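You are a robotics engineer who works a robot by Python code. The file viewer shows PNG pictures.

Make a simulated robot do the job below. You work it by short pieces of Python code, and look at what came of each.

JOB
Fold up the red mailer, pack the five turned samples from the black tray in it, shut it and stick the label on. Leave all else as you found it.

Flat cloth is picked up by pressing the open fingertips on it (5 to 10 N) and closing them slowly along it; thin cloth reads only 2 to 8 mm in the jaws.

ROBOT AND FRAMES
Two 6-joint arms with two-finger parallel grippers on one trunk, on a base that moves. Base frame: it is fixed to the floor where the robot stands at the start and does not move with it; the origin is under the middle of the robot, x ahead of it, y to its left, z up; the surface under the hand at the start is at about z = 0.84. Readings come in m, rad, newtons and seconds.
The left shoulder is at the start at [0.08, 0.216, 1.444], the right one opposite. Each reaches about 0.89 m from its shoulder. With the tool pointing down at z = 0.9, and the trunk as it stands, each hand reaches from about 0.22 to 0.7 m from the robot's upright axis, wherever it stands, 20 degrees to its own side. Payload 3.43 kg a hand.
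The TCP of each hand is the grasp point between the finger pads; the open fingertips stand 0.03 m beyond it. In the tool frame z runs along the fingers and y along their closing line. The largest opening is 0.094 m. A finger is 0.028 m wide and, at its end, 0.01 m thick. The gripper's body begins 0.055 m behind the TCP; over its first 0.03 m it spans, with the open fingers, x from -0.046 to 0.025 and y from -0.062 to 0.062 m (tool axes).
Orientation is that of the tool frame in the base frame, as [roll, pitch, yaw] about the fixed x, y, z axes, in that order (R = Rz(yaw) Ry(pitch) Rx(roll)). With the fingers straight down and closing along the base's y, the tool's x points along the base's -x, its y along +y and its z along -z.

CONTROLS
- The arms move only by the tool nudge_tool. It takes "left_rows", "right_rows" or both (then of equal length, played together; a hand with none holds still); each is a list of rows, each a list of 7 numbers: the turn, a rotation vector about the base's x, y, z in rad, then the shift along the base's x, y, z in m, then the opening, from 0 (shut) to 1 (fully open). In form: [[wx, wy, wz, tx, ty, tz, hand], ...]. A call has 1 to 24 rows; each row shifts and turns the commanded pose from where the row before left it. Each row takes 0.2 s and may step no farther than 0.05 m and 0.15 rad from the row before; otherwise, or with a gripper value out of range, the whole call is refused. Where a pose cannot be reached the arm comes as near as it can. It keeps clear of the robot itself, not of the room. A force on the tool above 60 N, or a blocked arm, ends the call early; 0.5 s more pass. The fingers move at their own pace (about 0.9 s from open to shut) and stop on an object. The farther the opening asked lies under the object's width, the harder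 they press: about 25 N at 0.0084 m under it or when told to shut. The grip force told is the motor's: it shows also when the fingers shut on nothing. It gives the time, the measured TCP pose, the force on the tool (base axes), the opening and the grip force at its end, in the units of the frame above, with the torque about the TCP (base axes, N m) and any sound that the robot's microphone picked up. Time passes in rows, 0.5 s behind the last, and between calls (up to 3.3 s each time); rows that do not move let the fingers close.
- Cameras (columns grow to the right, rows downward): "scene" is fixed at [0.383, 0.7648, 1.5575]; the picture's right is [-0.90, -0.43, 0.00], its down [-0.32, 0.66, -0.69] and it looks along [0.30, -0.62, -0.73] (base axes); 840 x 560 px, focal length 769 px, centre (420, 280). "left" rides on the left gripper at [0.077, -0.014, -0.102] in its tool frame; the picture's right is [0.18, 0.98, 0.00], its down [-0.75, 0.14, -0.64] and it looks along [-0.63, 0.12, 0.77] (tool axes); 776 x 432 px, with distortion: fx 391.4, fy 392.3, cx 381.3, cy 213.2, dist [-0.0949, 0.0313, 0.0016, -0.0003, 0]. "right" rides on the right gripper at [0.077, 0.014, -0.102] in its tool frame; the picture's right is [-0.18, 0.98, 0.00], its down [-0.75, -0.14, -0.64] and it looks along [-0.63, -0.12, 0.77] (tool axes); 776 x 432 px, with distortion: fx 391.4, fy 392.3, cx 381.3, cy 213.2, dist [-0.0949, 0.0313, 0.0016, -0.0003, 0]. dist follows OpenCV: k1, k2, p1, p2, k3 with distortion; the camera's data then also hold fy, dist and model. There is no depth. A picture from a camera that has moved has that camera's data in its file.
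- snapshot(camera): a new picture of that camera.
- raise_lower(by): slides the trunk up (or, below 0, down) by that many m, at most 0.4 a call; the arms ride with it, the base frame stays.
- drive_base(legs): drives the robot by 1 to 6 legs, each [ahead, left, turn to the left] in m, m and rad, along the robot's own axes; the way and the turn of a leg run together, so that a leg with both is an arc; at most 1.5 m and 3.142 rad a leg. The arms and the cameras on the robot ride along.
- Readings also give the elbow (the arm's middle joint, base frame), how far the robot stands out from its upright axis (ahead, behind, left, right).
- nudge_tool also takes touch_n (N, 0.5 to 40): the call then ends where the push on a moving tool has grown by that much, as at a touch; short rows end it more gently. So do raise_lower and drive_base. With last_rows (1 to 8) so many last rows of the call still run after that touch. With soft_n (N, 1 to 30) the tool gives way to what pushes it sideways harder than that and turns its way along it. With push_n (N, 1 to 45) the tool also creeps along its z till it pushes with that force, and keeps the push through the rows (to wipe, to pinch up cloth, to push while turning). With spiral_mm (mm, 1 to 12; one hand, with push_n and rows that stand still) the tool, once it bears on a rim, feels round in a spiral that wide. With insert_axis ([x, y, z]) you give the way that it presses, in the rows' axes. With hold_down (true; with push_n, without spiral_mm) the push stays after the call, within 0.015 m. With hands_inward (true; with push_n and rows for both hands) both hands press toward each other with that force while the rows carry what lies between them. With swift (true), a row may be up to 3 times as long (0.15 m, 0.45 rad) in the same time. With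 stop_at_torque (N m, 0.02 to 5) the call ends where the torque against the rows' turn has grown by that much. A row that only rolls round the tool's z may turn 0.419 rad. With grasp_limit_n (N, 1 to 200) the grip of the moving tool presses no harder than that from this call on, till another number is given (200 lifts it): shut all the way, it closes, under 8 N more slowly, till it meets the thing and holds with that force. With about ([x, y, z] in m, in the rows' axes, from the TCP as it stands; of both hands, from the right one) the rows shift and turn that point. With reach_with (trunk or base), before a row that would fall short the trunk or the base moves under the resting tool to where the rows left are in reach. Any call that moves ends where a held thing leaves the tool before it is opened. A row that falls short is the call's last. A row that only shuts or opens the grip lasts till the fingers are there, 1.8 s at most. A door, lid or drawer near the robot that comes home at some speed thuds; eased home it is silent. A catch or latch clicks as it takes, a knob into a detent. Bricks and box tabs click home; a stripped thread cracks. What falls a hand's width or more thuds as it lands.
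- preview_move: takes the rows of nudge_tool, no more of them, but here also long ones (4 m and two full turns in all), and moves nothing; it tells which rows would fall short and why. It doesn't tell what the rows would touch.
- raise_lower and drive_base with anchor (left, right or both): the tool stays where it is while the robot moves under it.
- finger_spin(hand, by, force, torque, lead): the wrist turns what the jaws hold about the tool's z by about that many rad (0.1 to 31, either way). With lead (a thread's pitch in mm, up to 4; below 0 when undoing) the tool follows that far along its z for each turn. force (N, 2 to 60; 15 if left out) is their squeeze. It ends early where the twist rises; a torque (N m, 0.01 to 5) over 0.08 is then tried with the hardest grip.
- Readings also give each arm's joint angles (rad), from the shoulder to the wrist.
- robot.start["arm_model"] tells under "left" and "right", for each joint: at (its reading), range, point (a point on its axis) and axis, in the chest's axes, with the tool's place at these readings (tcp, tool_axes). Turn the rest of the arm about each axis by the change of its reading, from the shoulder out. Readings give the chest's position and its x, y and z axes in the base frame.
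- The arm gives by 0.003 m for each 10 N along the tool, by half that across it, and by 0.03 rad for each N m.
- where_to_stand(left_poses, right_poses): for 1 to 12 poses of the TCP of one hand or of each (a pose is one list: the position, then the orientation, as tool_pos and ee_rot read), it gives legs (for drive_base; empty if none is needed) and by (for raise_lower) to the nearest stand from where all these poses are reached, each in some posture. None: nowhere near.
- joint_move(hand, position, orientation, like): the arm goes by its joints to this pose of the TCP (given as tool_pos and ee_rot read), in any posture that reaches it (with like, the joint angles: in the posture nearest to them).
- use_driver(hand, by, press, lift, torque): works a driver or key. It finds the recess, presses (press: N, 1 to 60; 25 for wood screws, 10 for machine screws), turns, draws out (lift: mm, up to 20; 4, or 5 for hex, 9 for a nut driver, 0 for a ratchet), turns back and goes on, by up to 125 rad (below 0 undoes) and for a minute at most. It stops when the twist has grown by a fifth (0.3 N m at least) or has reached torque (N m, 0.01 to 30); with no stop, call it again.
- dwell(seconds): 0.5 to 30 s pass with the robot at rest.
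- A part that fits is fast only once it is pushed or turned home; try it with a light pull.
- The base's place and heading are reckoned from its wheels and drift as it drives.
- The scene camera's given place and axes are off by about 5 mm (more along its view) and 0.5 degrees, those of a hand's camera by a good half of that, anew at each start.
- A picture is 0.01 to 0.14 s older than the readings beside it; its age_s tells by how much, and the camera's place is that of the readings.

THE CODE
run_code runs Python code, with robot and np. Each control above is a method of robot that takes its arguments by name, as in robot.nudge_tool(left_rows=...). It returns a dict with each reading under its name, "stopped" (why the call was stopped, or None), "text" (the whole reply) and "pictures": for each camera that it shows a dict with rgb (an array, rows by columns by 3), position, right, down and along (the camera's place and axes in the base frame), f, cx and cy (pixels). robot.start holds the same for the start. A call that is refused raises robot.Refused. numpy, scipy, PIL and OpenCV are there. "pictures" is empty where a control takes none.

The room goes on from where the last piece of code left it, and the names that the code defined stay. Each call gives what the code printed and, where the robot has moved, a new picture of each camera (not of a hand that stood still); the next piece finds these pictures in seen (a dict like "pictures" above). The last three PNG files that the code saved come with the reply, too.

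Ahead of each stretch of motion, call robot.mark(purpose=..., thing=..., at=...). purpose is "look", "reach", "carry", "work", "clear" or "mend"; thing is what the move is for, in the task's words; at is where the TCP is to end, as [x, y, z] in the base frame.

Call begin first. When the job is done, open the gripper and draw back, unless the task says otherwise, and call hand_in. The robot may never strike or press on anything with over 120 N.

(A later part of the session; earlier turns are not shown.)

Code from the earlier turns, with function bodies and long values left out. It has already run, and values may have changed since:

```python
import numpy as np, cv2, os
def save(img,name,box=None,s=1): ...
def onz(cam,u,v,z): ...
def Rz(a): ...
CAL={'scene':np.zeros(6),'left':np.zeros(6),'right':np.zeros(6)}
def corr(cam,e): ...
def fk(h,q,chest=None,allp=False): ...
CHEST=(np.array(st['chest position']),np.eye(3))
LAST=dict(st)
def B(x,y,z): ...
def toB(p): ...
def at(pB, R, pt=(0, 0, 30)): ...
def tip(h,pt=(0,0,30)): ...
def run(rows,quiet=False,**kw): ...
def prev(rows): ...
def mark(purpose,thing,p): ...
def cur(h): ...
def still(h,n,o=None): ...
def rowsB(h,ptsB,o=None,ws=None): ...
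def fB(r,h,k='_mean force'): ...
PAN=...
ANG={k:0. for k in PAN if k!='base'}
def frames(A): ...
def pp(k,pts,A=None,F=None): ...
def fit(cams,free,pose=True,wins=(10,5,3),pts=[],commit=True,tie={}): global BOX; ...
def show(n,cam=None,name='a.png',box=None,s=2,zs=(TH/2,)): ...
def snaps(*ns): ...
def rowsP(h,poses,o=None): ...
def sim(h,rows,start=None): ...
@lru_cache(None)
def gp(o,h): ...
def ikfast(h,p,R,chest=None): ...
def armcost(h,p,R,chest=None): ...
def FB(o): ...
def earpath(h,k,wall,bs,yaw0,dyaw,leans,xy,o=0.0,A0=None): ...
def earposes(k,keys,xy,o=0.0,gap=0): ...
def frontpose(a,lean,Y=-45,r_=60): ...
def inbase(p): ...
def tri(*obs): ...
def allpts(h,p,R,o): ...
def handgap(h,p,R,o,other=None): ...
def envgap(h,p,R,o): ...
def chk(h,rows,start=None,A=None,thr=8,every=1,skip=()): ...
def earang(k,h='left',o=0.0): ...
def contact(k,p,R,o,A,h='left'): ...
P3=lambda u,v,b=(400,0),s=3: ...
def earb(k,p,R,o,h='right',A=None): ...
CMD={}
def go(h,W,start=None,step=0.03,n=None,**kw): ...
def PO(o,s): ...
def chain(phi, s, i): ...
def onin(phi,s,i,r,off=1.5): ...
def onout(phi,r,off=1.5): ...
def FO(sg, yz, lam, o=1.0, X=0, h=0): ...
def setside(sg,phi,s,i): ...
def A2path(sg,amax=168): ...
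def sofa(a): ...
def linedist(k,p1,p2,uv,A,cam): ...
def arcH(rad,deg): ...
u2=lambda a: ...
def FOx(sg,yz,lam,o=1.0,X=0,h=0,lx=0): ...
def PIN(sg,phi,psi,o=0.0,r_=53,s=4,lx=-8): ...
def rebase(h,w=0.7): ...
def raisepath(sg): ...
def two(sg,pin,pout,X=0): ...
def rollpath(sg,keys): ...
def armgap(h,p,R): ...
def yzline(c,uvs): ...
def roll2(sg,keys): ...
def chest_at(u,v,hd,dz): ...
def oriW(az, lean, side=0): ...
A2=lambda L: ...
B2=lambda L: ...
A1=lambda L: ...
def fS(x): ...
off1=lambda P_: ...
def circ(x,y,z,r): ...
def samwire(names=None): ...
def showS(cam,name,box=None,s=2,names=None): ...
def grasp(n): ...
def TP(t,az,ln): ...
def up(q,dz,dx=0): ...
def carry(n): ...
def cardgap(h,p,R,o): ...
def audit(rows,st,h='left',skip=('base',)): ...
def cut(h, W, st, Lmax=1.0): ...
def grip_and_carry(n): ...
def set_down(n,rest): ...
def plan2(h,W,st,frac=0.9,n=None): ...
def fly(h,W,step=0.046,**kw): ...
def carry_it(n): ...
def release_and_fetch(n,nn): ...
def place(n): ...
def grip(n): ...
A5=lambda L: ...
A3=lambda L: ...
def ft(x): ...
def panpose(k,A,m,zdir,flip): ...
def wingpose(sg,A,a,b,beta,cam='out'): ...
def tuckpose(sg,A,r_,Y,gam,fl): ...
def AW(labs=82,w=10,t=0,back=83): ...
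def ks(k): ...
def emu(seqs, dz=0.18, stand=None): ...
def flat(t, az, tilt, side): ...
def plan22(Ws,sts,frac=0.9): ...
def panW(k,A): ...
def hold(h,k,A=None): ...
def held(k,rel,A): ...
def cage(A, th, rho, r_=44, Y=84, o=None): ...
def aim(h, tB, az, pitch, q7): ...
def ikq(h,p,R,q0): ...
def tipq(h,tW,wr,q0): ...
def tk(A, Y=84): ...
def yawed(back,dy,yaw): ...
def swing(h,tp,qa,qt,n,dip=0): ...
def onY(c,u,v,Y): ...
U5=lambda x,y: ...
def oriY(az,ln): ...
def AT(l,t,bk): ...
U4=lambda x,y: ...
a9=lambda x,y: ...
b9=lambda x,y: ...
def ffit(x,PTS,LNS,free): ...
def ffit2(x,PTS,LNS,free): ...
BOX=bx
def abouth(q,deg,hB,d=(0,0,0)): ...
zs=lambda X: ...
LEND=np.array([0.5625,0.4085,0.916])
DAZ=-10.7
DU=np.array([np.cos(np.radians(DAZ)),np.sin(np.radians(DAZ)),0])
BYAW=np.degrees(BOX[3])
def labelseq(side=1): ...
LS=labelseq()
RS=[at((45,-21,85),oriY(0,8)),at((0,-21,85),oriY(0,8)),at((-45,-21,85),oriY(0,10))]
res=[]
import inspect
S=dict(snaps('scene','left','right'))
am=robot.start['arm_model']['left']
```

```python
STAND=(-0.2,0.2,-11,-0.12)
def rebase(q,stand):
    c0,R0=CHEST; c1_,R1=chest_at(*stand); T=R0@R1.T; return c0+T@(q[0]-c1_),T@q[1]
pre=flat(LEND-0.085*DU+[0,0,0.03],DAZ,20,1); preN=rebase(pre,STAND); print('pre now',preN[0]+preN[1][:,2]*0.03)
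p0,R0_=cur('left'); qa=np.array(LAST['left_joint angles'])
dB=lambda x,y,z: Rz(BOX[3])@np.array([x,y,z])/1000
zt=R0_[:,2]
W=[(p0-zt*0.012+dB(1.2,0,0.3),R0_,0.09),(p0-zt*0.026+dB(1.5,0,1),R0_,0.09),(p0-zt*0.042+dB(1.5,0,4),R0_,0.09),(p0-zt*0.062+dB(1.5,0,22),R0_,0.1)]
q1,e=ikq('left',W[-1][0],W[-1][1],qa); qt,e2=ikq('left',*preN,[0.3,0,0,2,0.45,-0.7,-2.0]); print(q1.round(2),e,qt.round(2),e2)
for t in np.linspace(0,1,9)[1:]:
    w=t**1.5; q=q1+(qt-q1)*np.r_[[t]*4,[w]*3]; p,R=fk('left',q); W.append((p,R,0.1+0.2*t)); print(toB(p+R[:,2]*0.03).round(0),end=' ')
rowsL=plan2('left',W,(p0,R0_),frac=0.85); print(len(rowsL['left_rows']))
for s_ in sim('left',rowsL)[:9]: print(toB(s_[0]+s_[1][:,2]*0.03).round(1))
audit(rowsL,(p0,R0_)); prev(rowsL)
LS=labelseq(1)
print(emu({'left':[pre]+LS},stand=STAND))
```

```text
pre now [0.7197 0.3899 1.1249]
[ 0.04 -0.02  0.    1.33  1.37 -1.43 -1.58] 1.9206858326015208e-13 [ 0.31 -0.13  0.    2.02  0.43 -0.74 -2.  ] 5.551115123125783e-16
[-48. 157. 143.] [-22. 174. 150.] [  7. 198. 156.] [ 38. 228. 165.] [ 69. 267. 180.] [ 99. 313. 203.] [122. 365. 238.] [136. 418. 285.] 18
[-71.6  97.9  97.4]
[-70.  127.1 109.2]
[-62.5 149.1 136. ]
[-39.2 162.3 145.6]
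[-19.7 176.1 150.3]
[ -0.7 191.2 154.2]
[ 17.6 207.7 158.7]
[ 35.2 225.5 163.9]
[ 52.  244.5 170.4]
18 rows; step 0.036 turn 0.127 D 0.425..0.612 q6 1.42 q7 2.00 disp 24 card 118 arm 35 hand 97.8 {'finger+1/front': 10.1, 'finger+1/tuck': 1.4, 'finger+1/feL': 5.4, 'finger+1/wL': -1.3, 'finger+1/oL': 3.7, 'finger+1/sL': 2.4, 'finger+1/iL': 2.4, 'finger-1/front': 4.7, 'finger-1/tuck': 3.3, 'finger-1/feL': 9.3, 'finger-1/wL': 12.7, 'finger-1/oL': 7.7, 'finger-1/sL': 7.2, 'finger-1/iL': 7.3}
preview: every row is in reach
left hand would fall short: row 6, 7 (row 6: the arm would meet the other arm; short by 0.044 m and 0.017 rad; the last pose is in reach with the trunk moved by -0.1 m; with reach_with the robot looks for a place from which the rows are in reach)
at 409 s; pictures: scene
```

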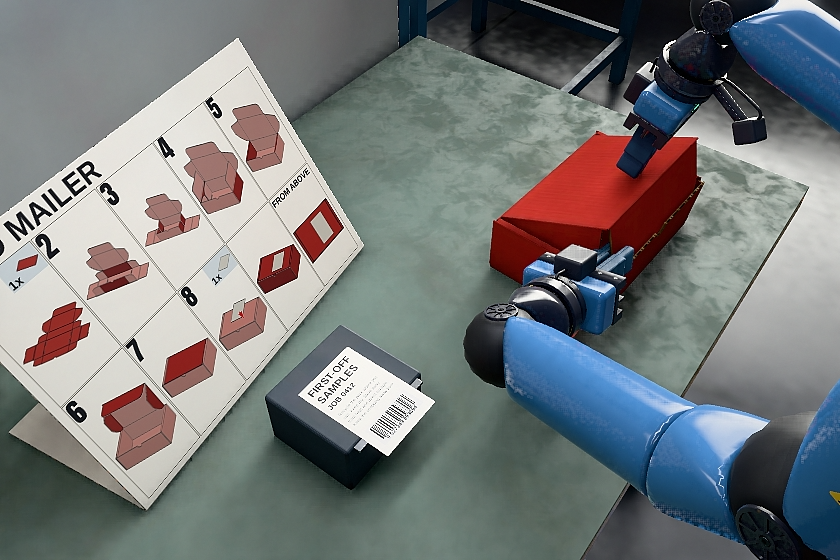

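```python
hov=at((30,-60,190),oriY(0,8))
print(emu({'left':[pre]+LS,'right':[hov,hov,hov,hov,hov,RS[0],RS[0]]},stand=STAND))
W=W[:4]
for t in np.linspace(0,1,9)[1:]:
    w=t**1.7; q=q1+(qt-q1)*np.r_[[t**0.9]*4,[w]*3]; p,R=fk('left',q); W.append((p,R,0.1+0.2*t))
head=[(p0,R0_,0.09),(p0-zt*0.005+dB(0.8,0,0.1),R0_,0.09),(p0-zt*0.015+dB(1.3,0,0.4),R0_,0.09),(p0-zt*0.029+dB(1.5,0,1.2),R0_,0.09)]
rowsL=rowsP('left',head); rowsL['left_rows']+=plan2('left',W[2:],head[-1][:2],frac=0.9)['left_rows']
for s_ in sim('left',rowsL)[:9]: print(toB(s_[0]+s_[1][:,2]*0.03).round(1))
audit(rowsL,(p0,R0_)); prev(rowsL)
```

```text
left hand would fall short: row 7 (row 7: the arm would meet the other arm; short by 0.01 m and 0.0 rad; the last pose is in reach with the trunk moved by -0.1 m; with reach_with the robot looks for a place from which the rows are in reach)
[-72.6  88.6  94.9]
[-71.6  98.3  97.5]
[-70.7 111.9 101.5]
[-70.  125.6 108. ]
[-67.9 145.5 132.2]
[-43.2 160.3 153.8]
[-22.7 174.9 163.7]
[ -3.4 190.2 169.7]
[ 15.1 206.8 174.7]
20 rows; step 0.035 turn 0.130 D 0.425..0.615 q6 1.43 q7 2.00 disp 32 card 119 arm 35 hand 90.0 {'finger+1/front': 8.6, 'finger+1/tuck': 0.8, 'finger+1/feL': 5.4, 'finger+1/wL': -1.5, 'finger+1/oL': 2.9, 'finger+1/sL': 1.8, 'finger+1/iL': 1.8, 'finger-1/front': 2.0, 'finger-1/tuck': 3.4, 'finger-1/feL': 9.0, 'finger-1/wL': 12.7, 'finger-1/oL': 7.4, 'finger-1/sL': 7.2, 'finger-1/iL': 7.2}
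preview: every row is in reach
at 409 s; pictures: scene
```

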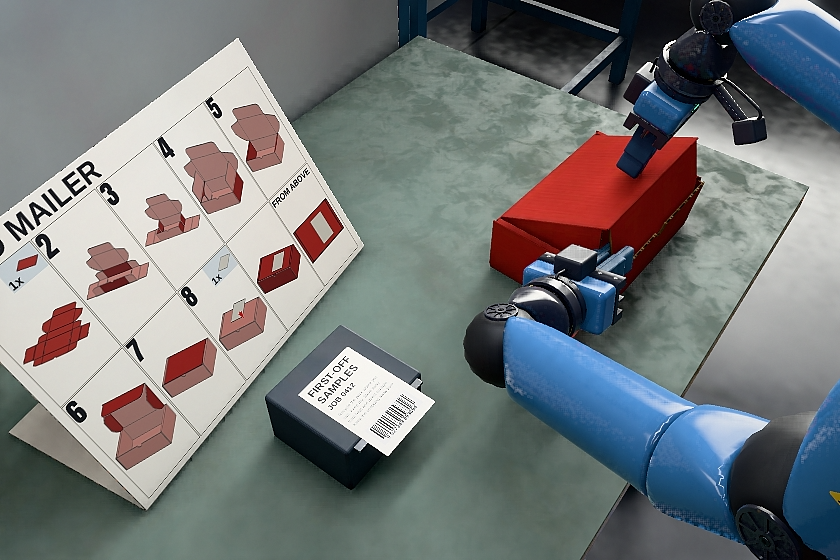

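```python
mark('clear','tuck flap of the red mailer',W[-1][0])
r=run(rowsL); CMD['left']=W[-1][:2] if not r['stopped'] else None
print(tip('right').round(1),fB(r,'right'))
```

```text
stopped: None | clock 414.4
left tipB [134.9 419.7 285.2] zB [ 0.923 -0.166 -0.347] yB [ 0.342 -0.057  0.938] F_B [-1.  -0.8  0.8] T_B [ 0.04  0.02 -0.02] open 0.0283 grip 0.1
right tipB [-24.6  -7.4 133.9] zB [ 0.245  0.004 -0.97 ] yB [-0.007  1.     0.002] F_B [0.3 2.5 4.5] T_B [ 0.04  0.02 -0.02] open 0.0 grip 19.7
  > left joints allow a turn about the tool's z of: [0.873, -4.887]
[-24.6  -7.4 133.9] [0.27 2.52 4.5 ]
at 414 s; pictures: scene, left
```

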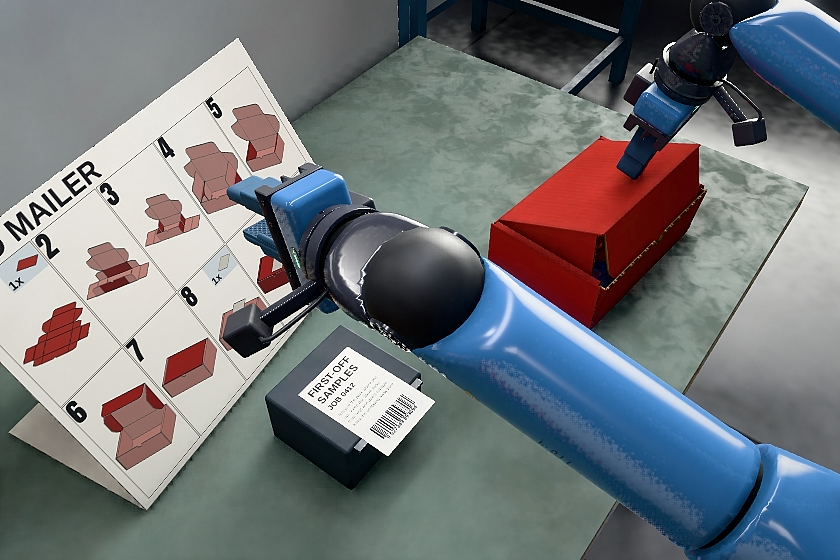

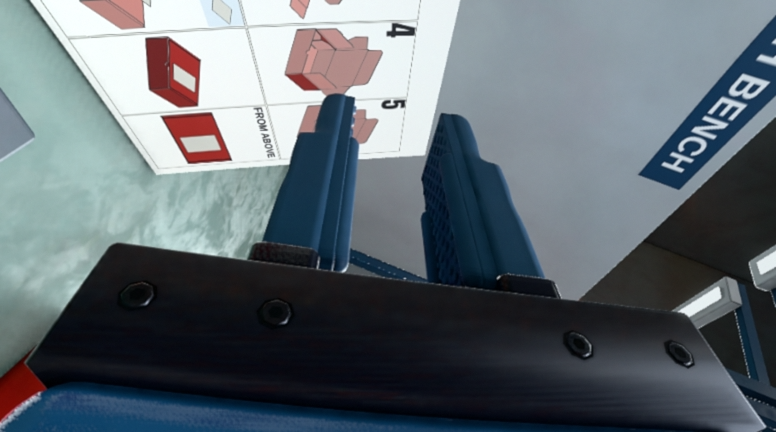

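```python
S=dict(snaps('scene','right','left'))
show('scene',S['scene'],'a.png',box=(470,110,730,350),s=5); show('right',S['right'],'b.png',s=2); save(S['scene']['rgb'],'c.png',box=(470,110,730,350),s=5)
save(S['left']['rgb'],'L_card.png')
CARDIMG=S['left']
show('scene',S['scene'],'a.png',box=(470,110,730,350),s=5); show('right',S['right'],'b.png',s=2); save(S['scene']['rgb'],'c.png',box=(470,110,730,350),s=5)
```

```text
at 414 s; pictures: a.png, b.png, c.png
```

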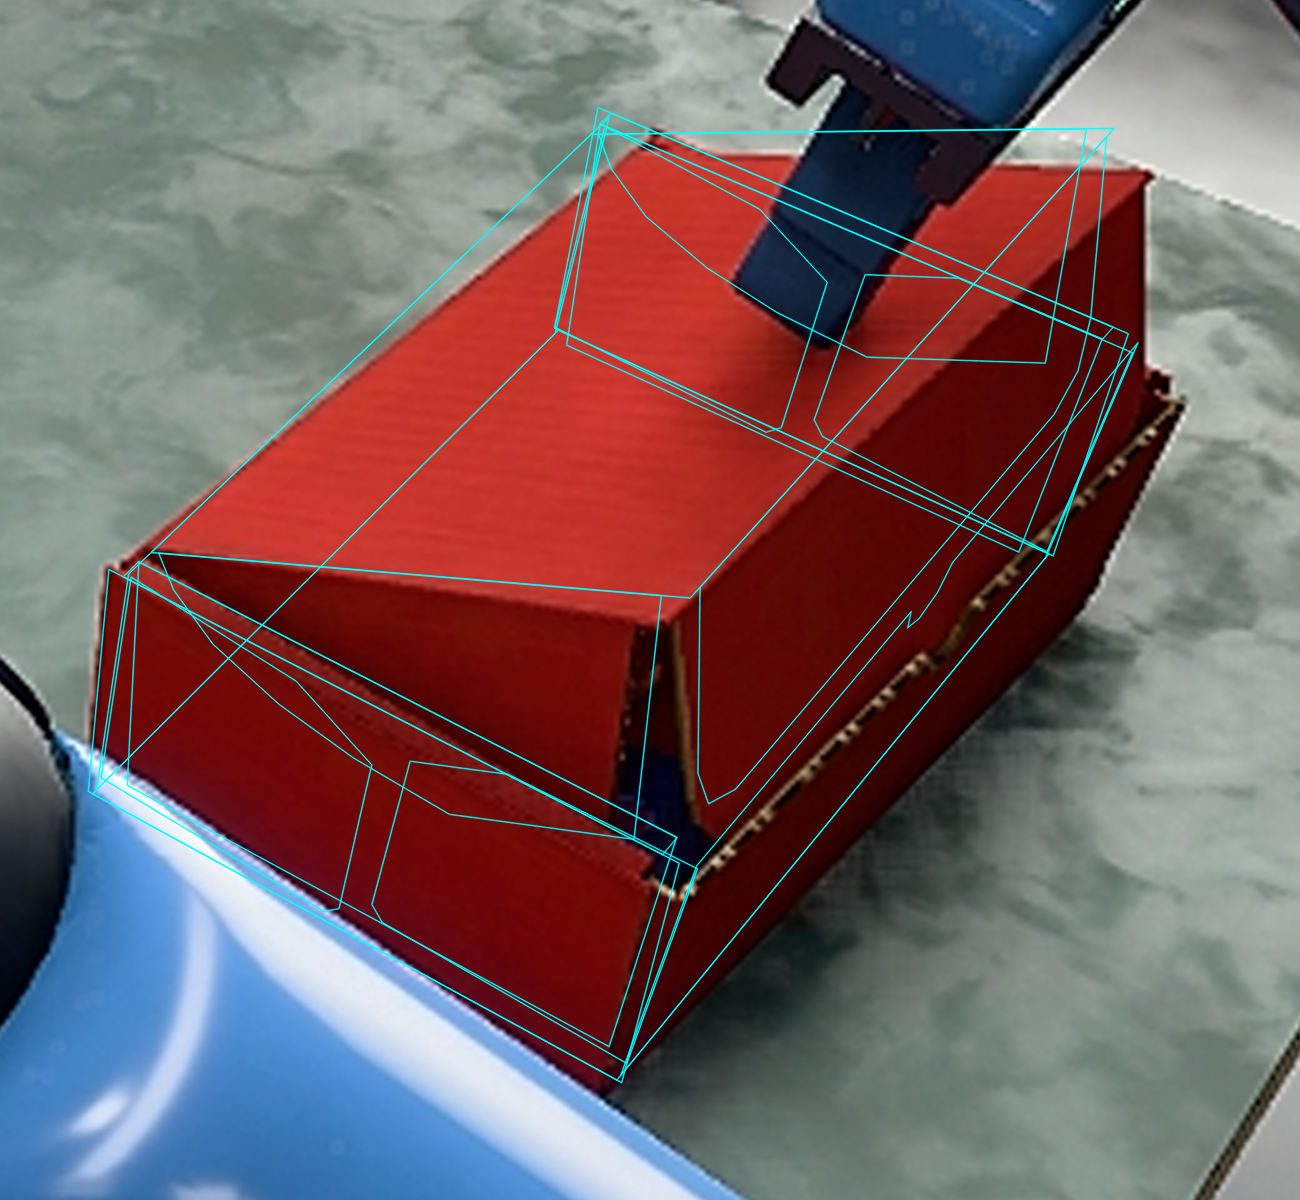

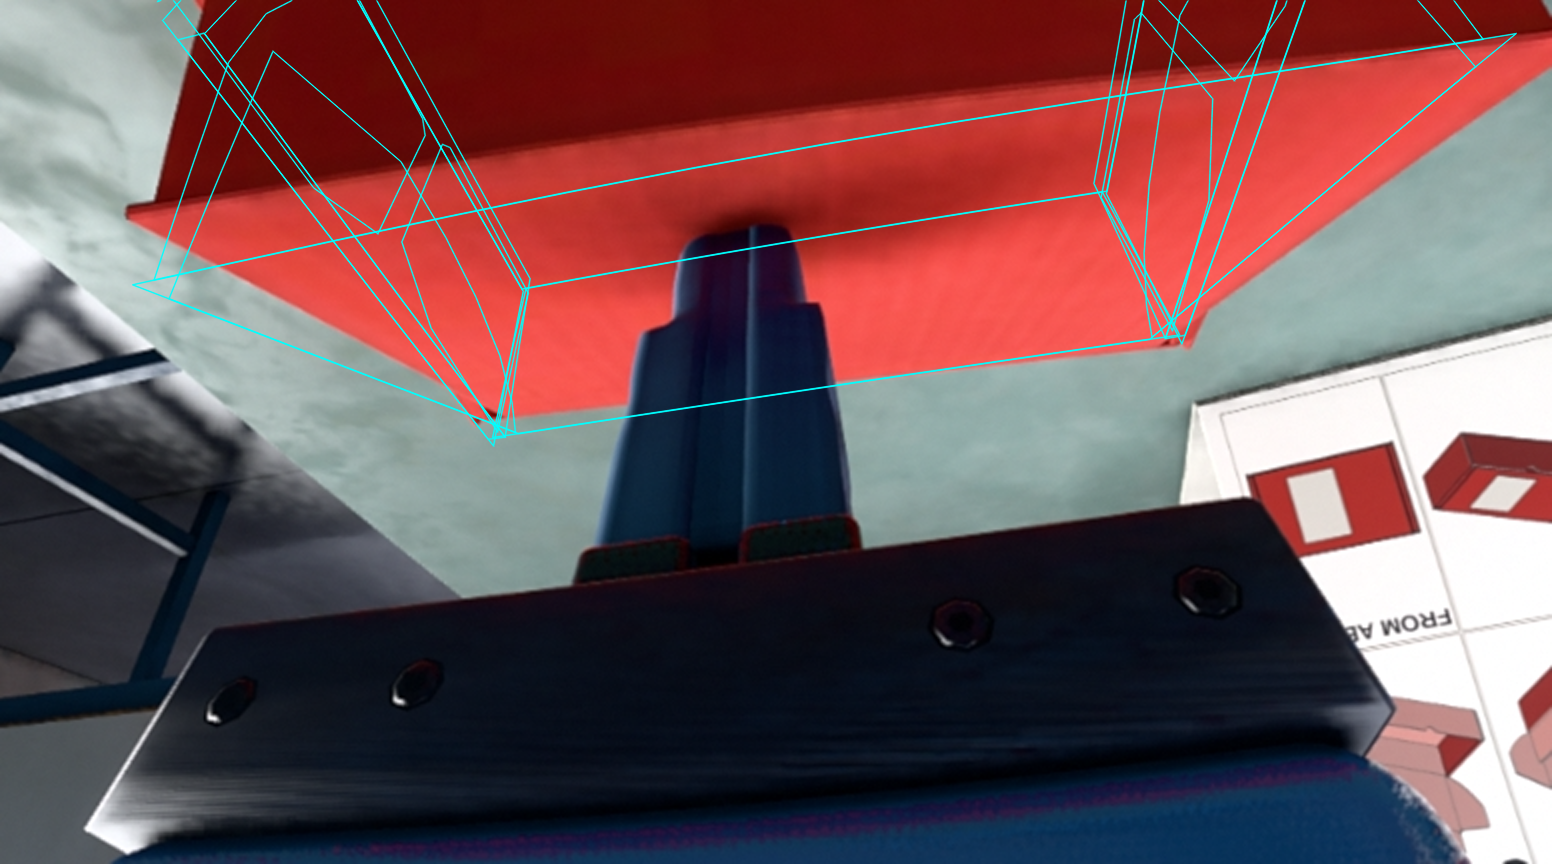

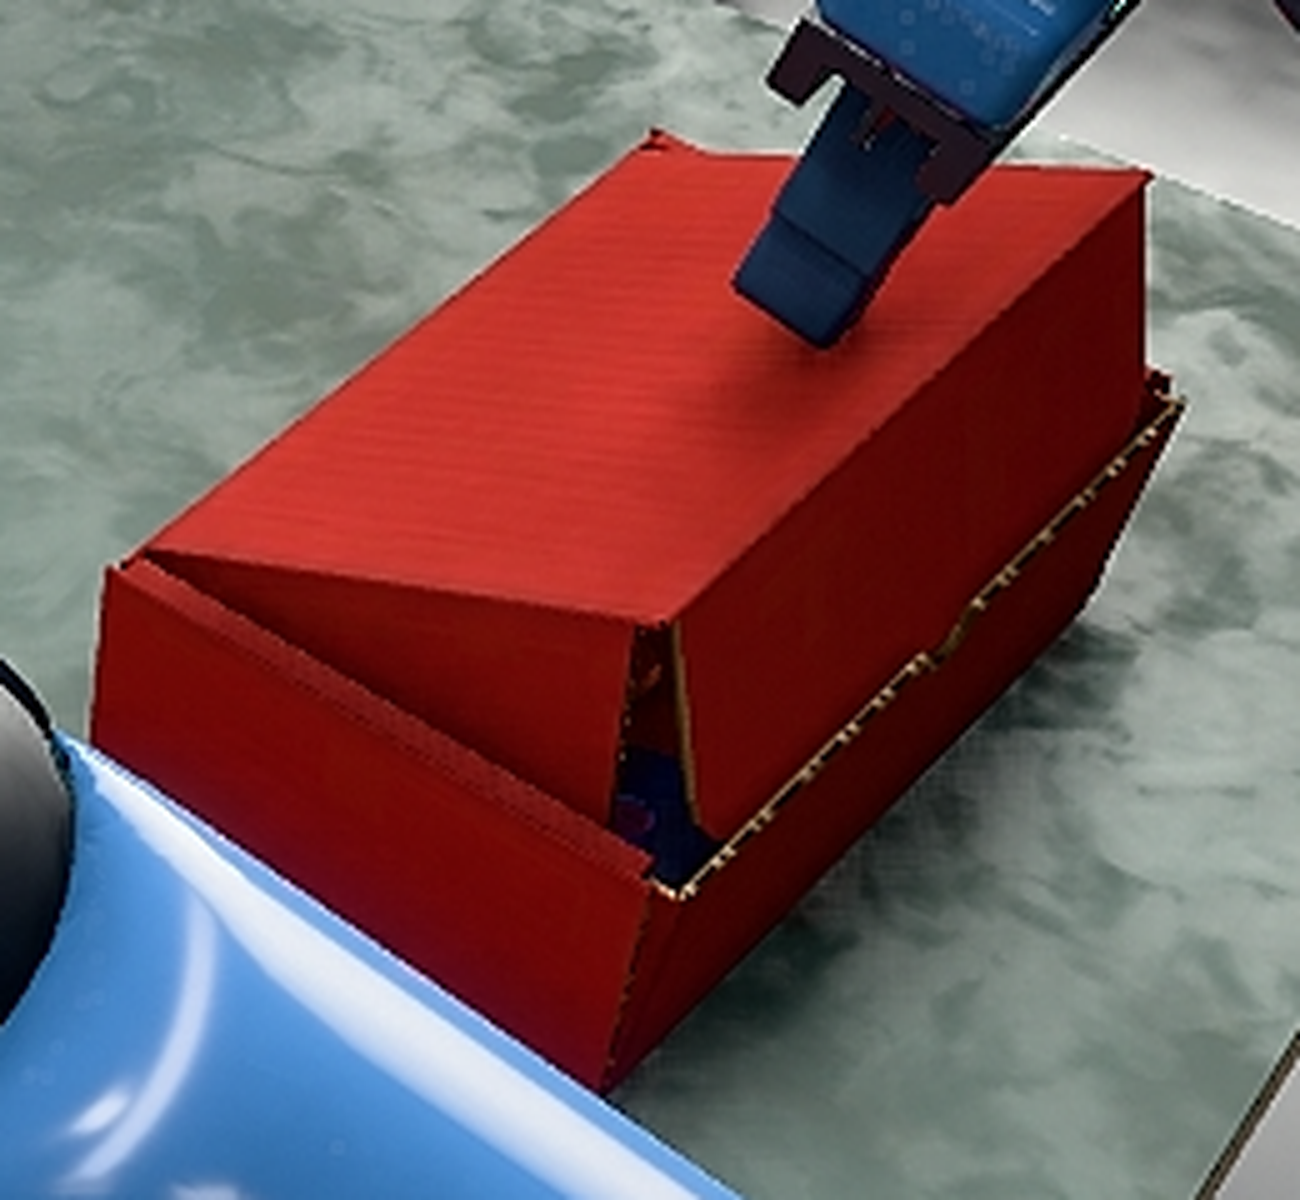

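```python
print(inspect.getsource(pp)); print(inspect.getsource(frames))
BOX0=BOX.copy(); ANG0=dict(ANG)
c=B(0,110,0); dth=np.radians(-4.0); BOX=np.r_[c+Rz(dth)@(BOX[:3]-c)+dB(0,3,0),BOX[3]+dth]
ANG.update(lid=65,front=82,tuck=78)
A,bx=fit([('scene',S['scene']),('right',S['right'])],['lid','back','front','tuck'],wins=(5,3,2))
print(BOX,np.degrees(BOX[3]))
show('scene',S['scene'],'a.png',box=(470,110,730,350),s=5); show('right',S['right'],'b.png',s=2)
cs=corr(S['scene'],CAL['scene'])
for uv in [(470+635/5,110+815/5),(470+660/5,110+755/5),(470+665/5,110+865/5),(470+648/5,110+675/5)]:
    print([toB(onz(cs,uv,0.84+z)).round(0) for z in (0.005,0.025)])
```

```text
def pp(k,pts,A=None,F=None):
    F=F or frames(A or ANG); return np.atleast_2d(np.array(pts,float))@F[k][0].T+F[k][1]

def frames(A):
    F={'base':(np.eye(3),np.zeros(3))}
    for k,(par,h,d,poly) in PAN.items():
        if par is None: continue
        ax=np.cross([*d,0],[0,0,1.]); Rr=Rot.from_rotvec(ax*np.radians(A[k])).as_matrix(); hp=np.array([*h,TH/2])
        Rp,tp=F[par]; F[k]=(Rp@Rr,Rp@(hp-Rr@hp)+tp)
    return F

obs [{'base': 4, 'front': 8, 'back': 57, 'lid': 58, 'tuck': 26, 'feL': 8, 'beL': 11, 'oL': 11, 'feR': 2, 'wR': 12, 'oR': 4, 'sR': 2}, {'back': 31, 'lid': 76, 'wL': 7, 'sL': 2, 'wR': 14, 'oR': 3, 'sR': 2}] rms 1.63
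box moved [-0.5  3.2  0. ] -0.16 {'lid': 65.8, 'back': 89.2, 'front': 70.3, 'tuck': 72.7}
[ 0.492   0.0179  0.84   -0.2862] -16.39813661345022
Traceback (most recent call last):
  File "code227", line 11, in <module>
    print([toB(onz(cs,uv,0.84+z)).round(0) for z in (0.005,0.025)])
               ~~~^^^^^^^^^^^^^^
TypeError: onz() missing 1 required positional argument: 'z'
at 414 s; pictures: a.png, b.png
```

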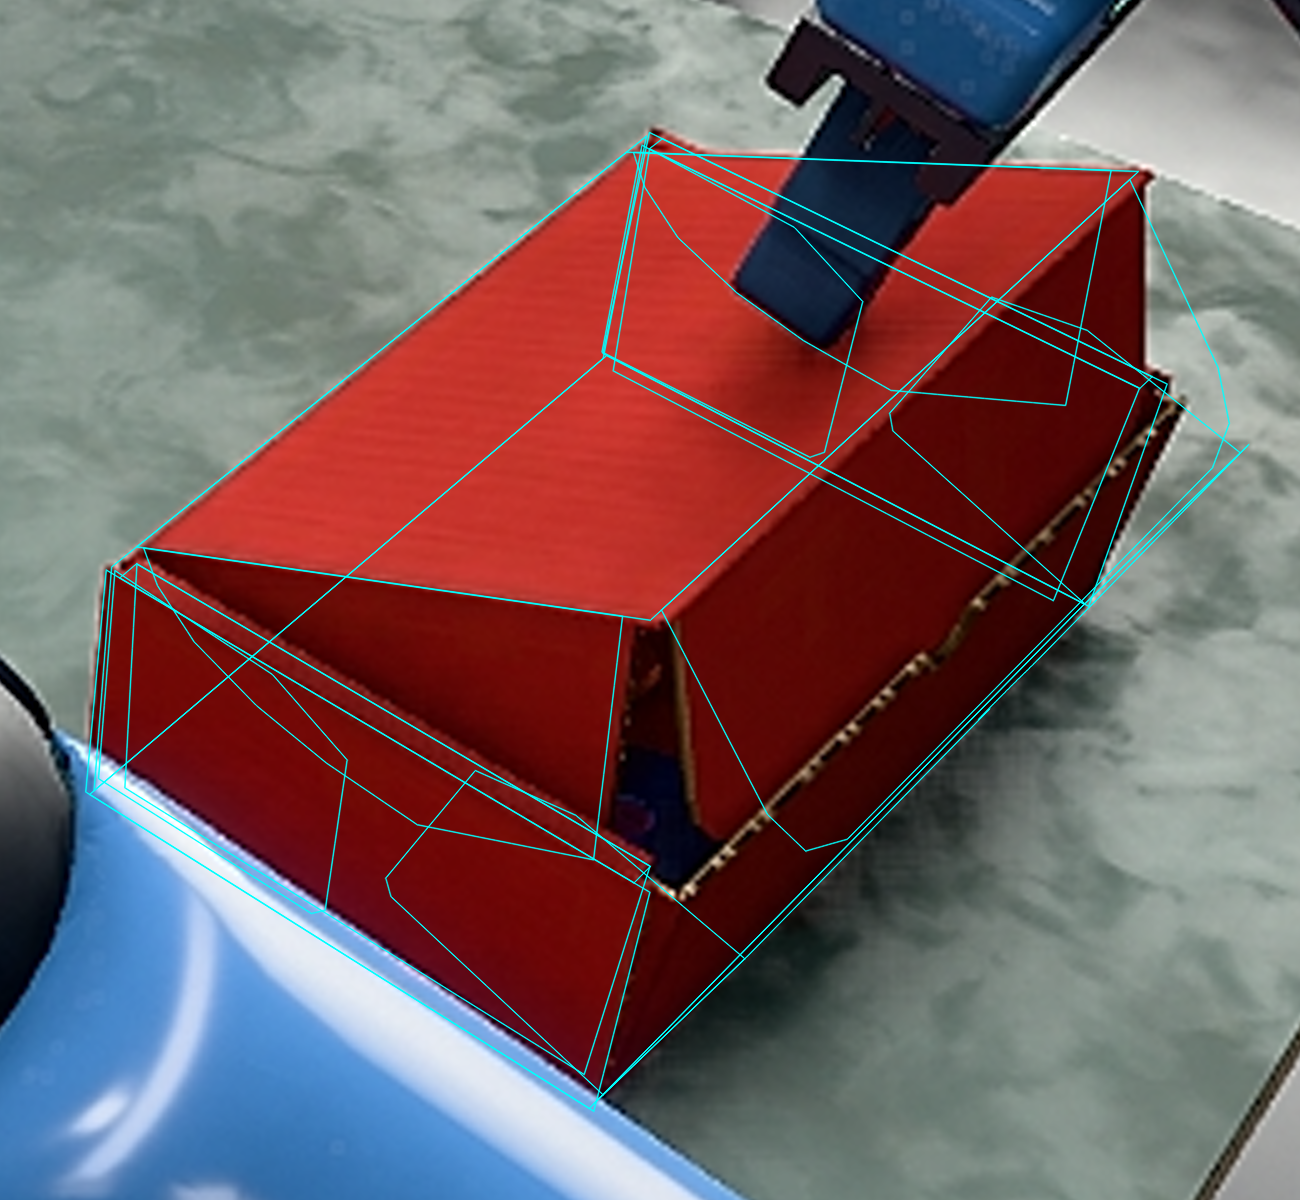

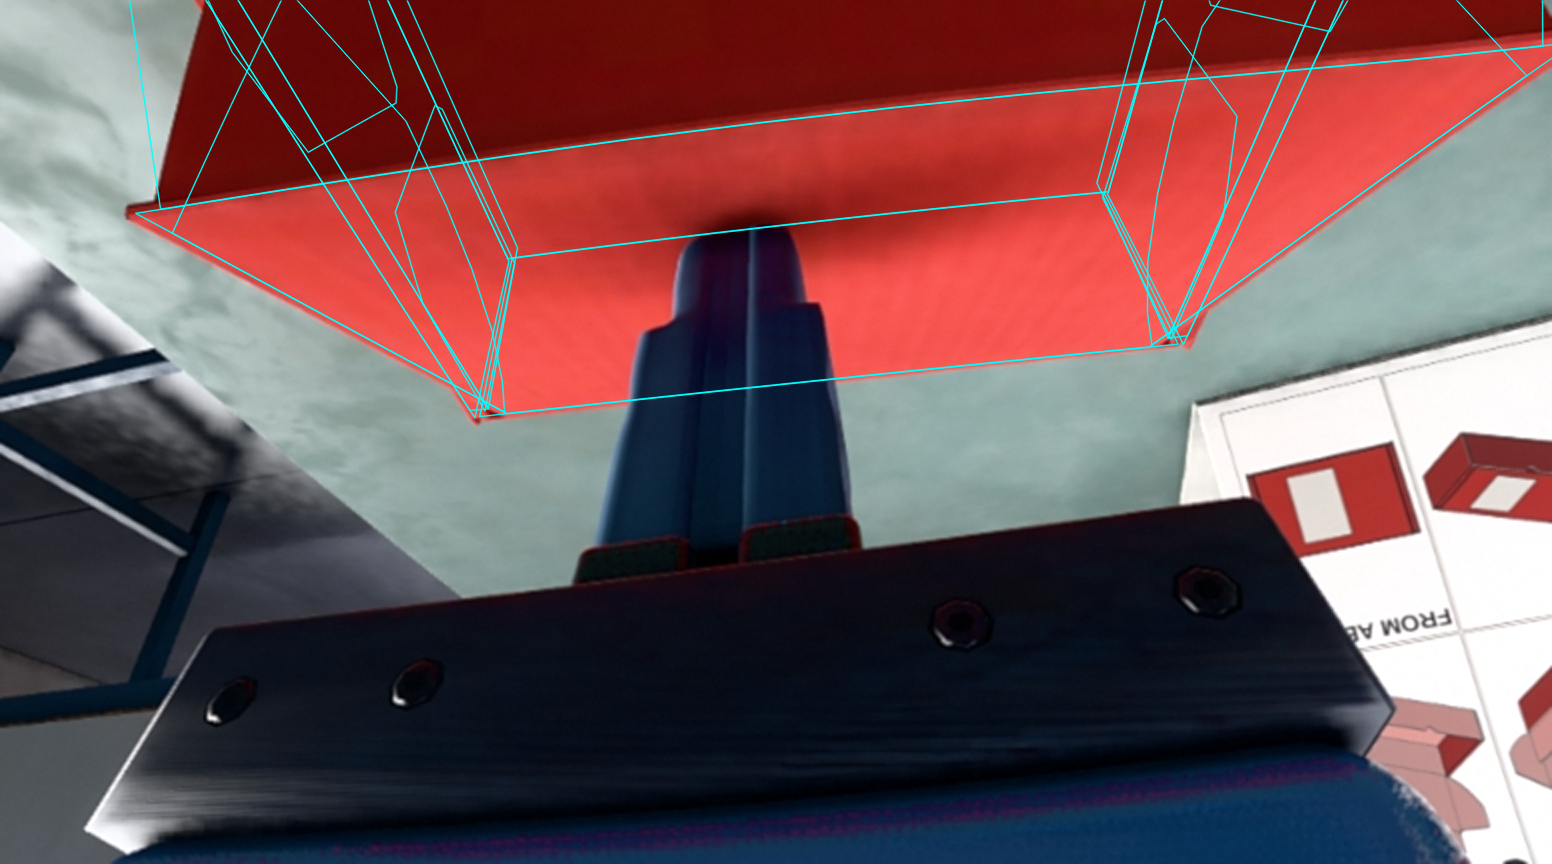

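```python
ANG.update(lid=65.8,front=83,tuck=96,back=90)
A,bx=fit([('scene',S['scene']),('right',S['right'])],['lid','back','front','tuck'],wins=(3,2))
print(BOX,np.degrees(BOX[3]))
show('scene',S['scene'],'a.png',box=(470,110,730,350),s=5)
for uv in [(470+635/5,110+815/5),(470+660/5,110+755/5),(470+665/5,110+865/5),(470+648/5,110+675/5)]:
    print([toB(onz(cs,*uv,0.84+z)).round(0) for z in (0.005,0.025)])
print(tip('right'),tip('right',(14,0,30)))
print(PAN['tuck'],PAN['wL'],PAN['lid'])
```

```text
obs [{'base': 35, 'front': 52, 'back': 57, 'lid': 58, 'tuck': 9, 'beL': 11, 'oL': 11, 'feR': 11, 'wR': 12, 'oR': 7, 'sR': 2}, {'back': 31, 'lid': 76, 'tuck': 6, 'wL': 13, 'sL': 2, 'wR': 4, 'oR': 3, 'sR': 2}] rms 1.44
box moved [0.6 0.3 0. ] -0.08 {'lid': 65.2, 'back': 89.7, 'front': 84.1, 'tuck': 95.9}
[ 0.4927  0.018   0.84   -0.2875] -16.474838370369
[array([-34.,  33.,   5.]), array([-42.,  51.,  25.])]
[array([-27.,  10.,   5.]), array([-35.,  29.,  25.])]
[array([-49.,  42.,   5.]), array([-57.,  60.,  25.])]
[array([ -8., -12.,   5.]), array([-17.,   7.,  25.])]
[-16.2685 -15.4748 133.8524] [-29.7984 -16.5577 130.4217]
('lid', (304.2, 0), (1, 0), [(304.2, 102.2), (357, 102.2), (370, 97), (375.3, 84), (375.3, -84), (370, -97), (357, -102.2), (304.2, -102.2)]) ('lid', (0, 106.5), (0, 1), [(157, 106.5), (158, 117), (165, 132), (180, 148), (198, 161.5), (222, 174.8), (273, 174.8), (297, 106.5)]) ('back', (154.7, 0), (1, 0), [(154.7, 106.5), (304.2, 106.5), (304.2, -106.5), (154.7, -106.5)])
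at 414 s; pictures: a.png
```

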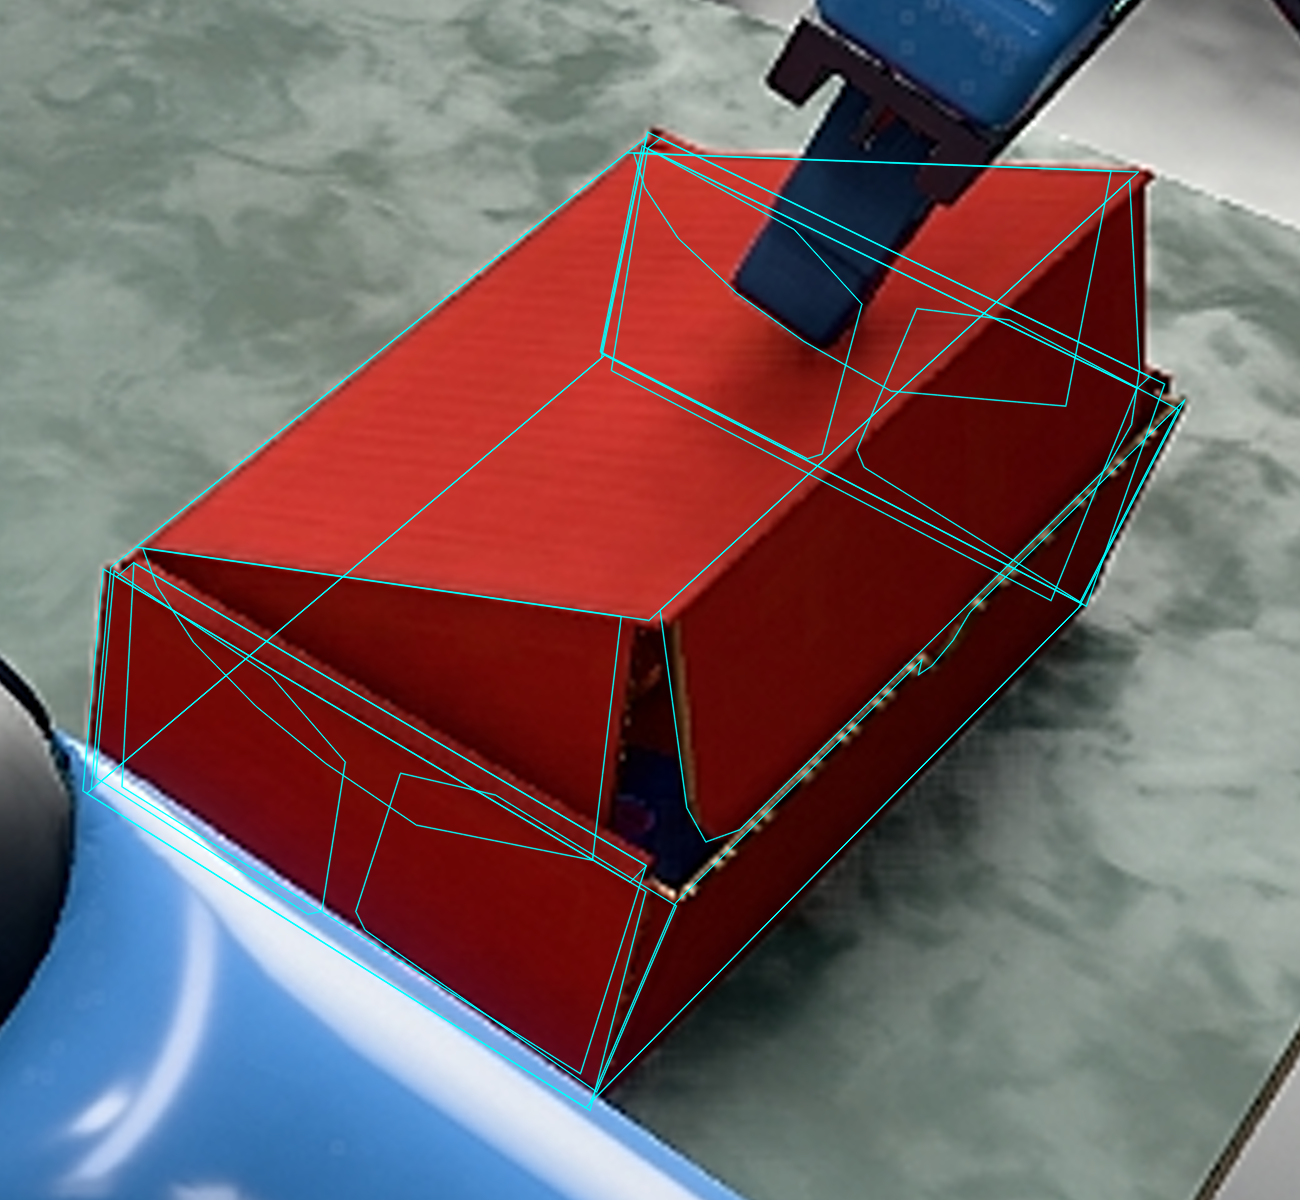

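```python
c0=tip('right',(14,0,30)); hx,hz=74,80; rad=np.hypot(c0[0]-hx,c0[2]-hz); a0=np.arctan2(c0[2]-hz,hx-c0[0])
pts=[(hx-rad*np.cos(a),c0[1]+0.4*(1-a/a0),hz+rad*np.sin(a)) for a in np.linspace(a0,0.0,11)]
rows=rowsB('right',pts,o=0); rows['right_rows']+=still('right',2,0)['right_rows']
mark('work','lid of the red mailer',cur('right')[0]+np.array(rows['right_rows'])[:,3:6].sum(0))
r=run(rows,touch_n=16); print(r['text'][:200]); print(tip('right',(14,0,30)).round(1),fB(r,'right'))
save(r['pictures']['scene']['rgb'],'a.png',box=(470,110,730,350),s=5)
```

```text
stopped: None | clock 417.1
left tipB [111.9 421.9 284.5] zB [ 0.932 -0.097 -0.348] yB [ 0.347 -0.033  0.937] F_B [ 0.4 -0.4 -0.1] T_B [-0.02  0.03  0.02] open 0.0283 grip 0.0
right tipB [-28.6 -16.2  84.3] zB [ 0.245  0.022 -0.969] yB [-0.08   0.997  0.002] F_B [1.5 0.9 2.8] T_B [ 0.06 -0.02 -0.02] open 0.0 grip 20.1
  > left_mean force: [-0.13, -0.14, 0.11]
  > right_mean force: [1.93, 0.38, 2.26]
  > right joints allow a turn about the tool's z of: [2.967, -2.967]
clock: 417.1
left_tool_pos: [0.6939, 0.4012, 1.1354]
left_ee_rot: [1.926, 0.003, 1.18]
left_force: [0.3, -0.5, -0.1]
left_mean force: [-0.13, -0.14, 0.11]
left_ft_torque: [-0.01, 0.03, 0.02]
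left_open
[-42.1 -17.3  80.9] [1.74 0.91 2.26]
Traceback (most recent call last):
  File "code229", line 7, in <module>
    save(r['pictures']['scene']['rgb'],'a.png',box=(470,110,730,350),s=5)
         ~~~~~~~~~~~~~^^^^^^^^^
KeyError: 'scene'
at 417 s; pictures: scene, right
```

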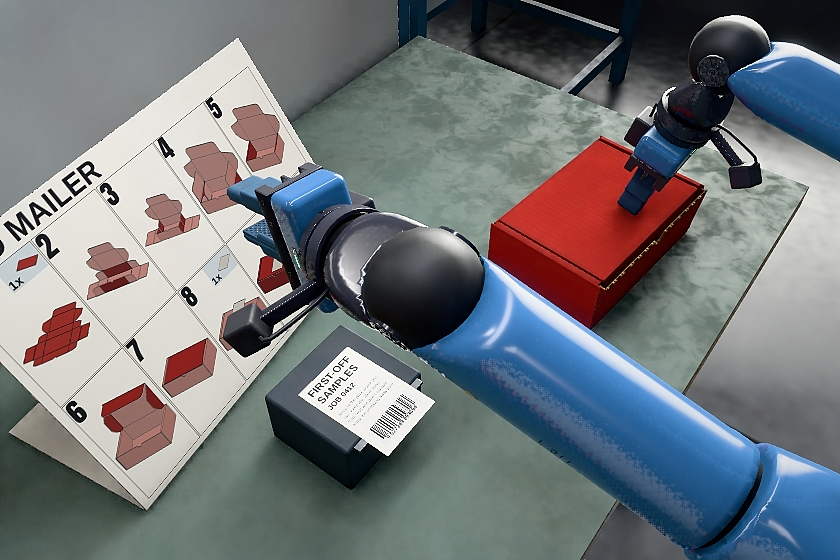

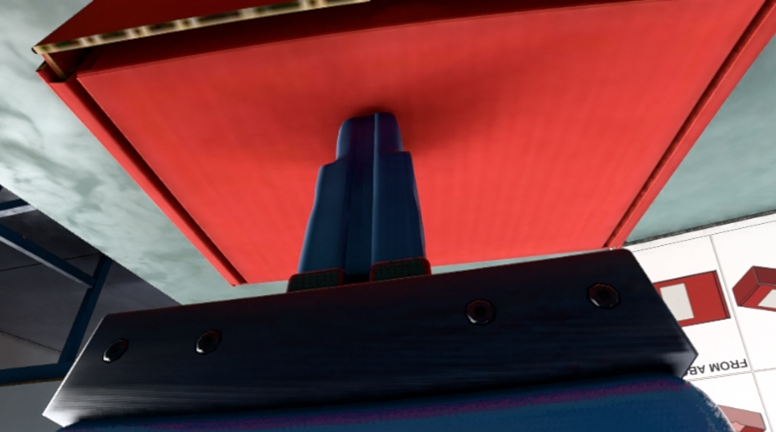

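```python
S=dict(snaps('scene','right'))
ANG.update(lid=89,back=90,front=85,tuck=88)
A,bx=fit([('scene',S['scene']),('right',S['right'])],['lid','back','front'],wins=(2,2),commit=False)
save(S['scene']['rgb'],'a.png',box=(470,110,730,350),s=5); show('scene',S['scene'],'b.png',box=(470,110,730,350),s=5,zs=(0,)); save(S['right']['rgb'][::-1,::-1],'c.png',s=2)
```

```text
obs [{'base': 36, 'front': 53, 'back': 56, 'lid': 47, 'tuck': 30, 'beL': 11, 'oL': 11, 'feR': 10, 'wR': 4, 'oR': 18, 'sR': 11}, {'back': 23, 'lid': 26, 'sL': 25, 'feR': 5, 'oR': 20, 'sR': 28}] rms 1.58
box moved [-0.1 -0.5  0. ] -0.22 {'lid': 84.3, 'back': 90.6, 'front': 85.8}
at 417 s; pictures: a.png, b.png, c.png
```

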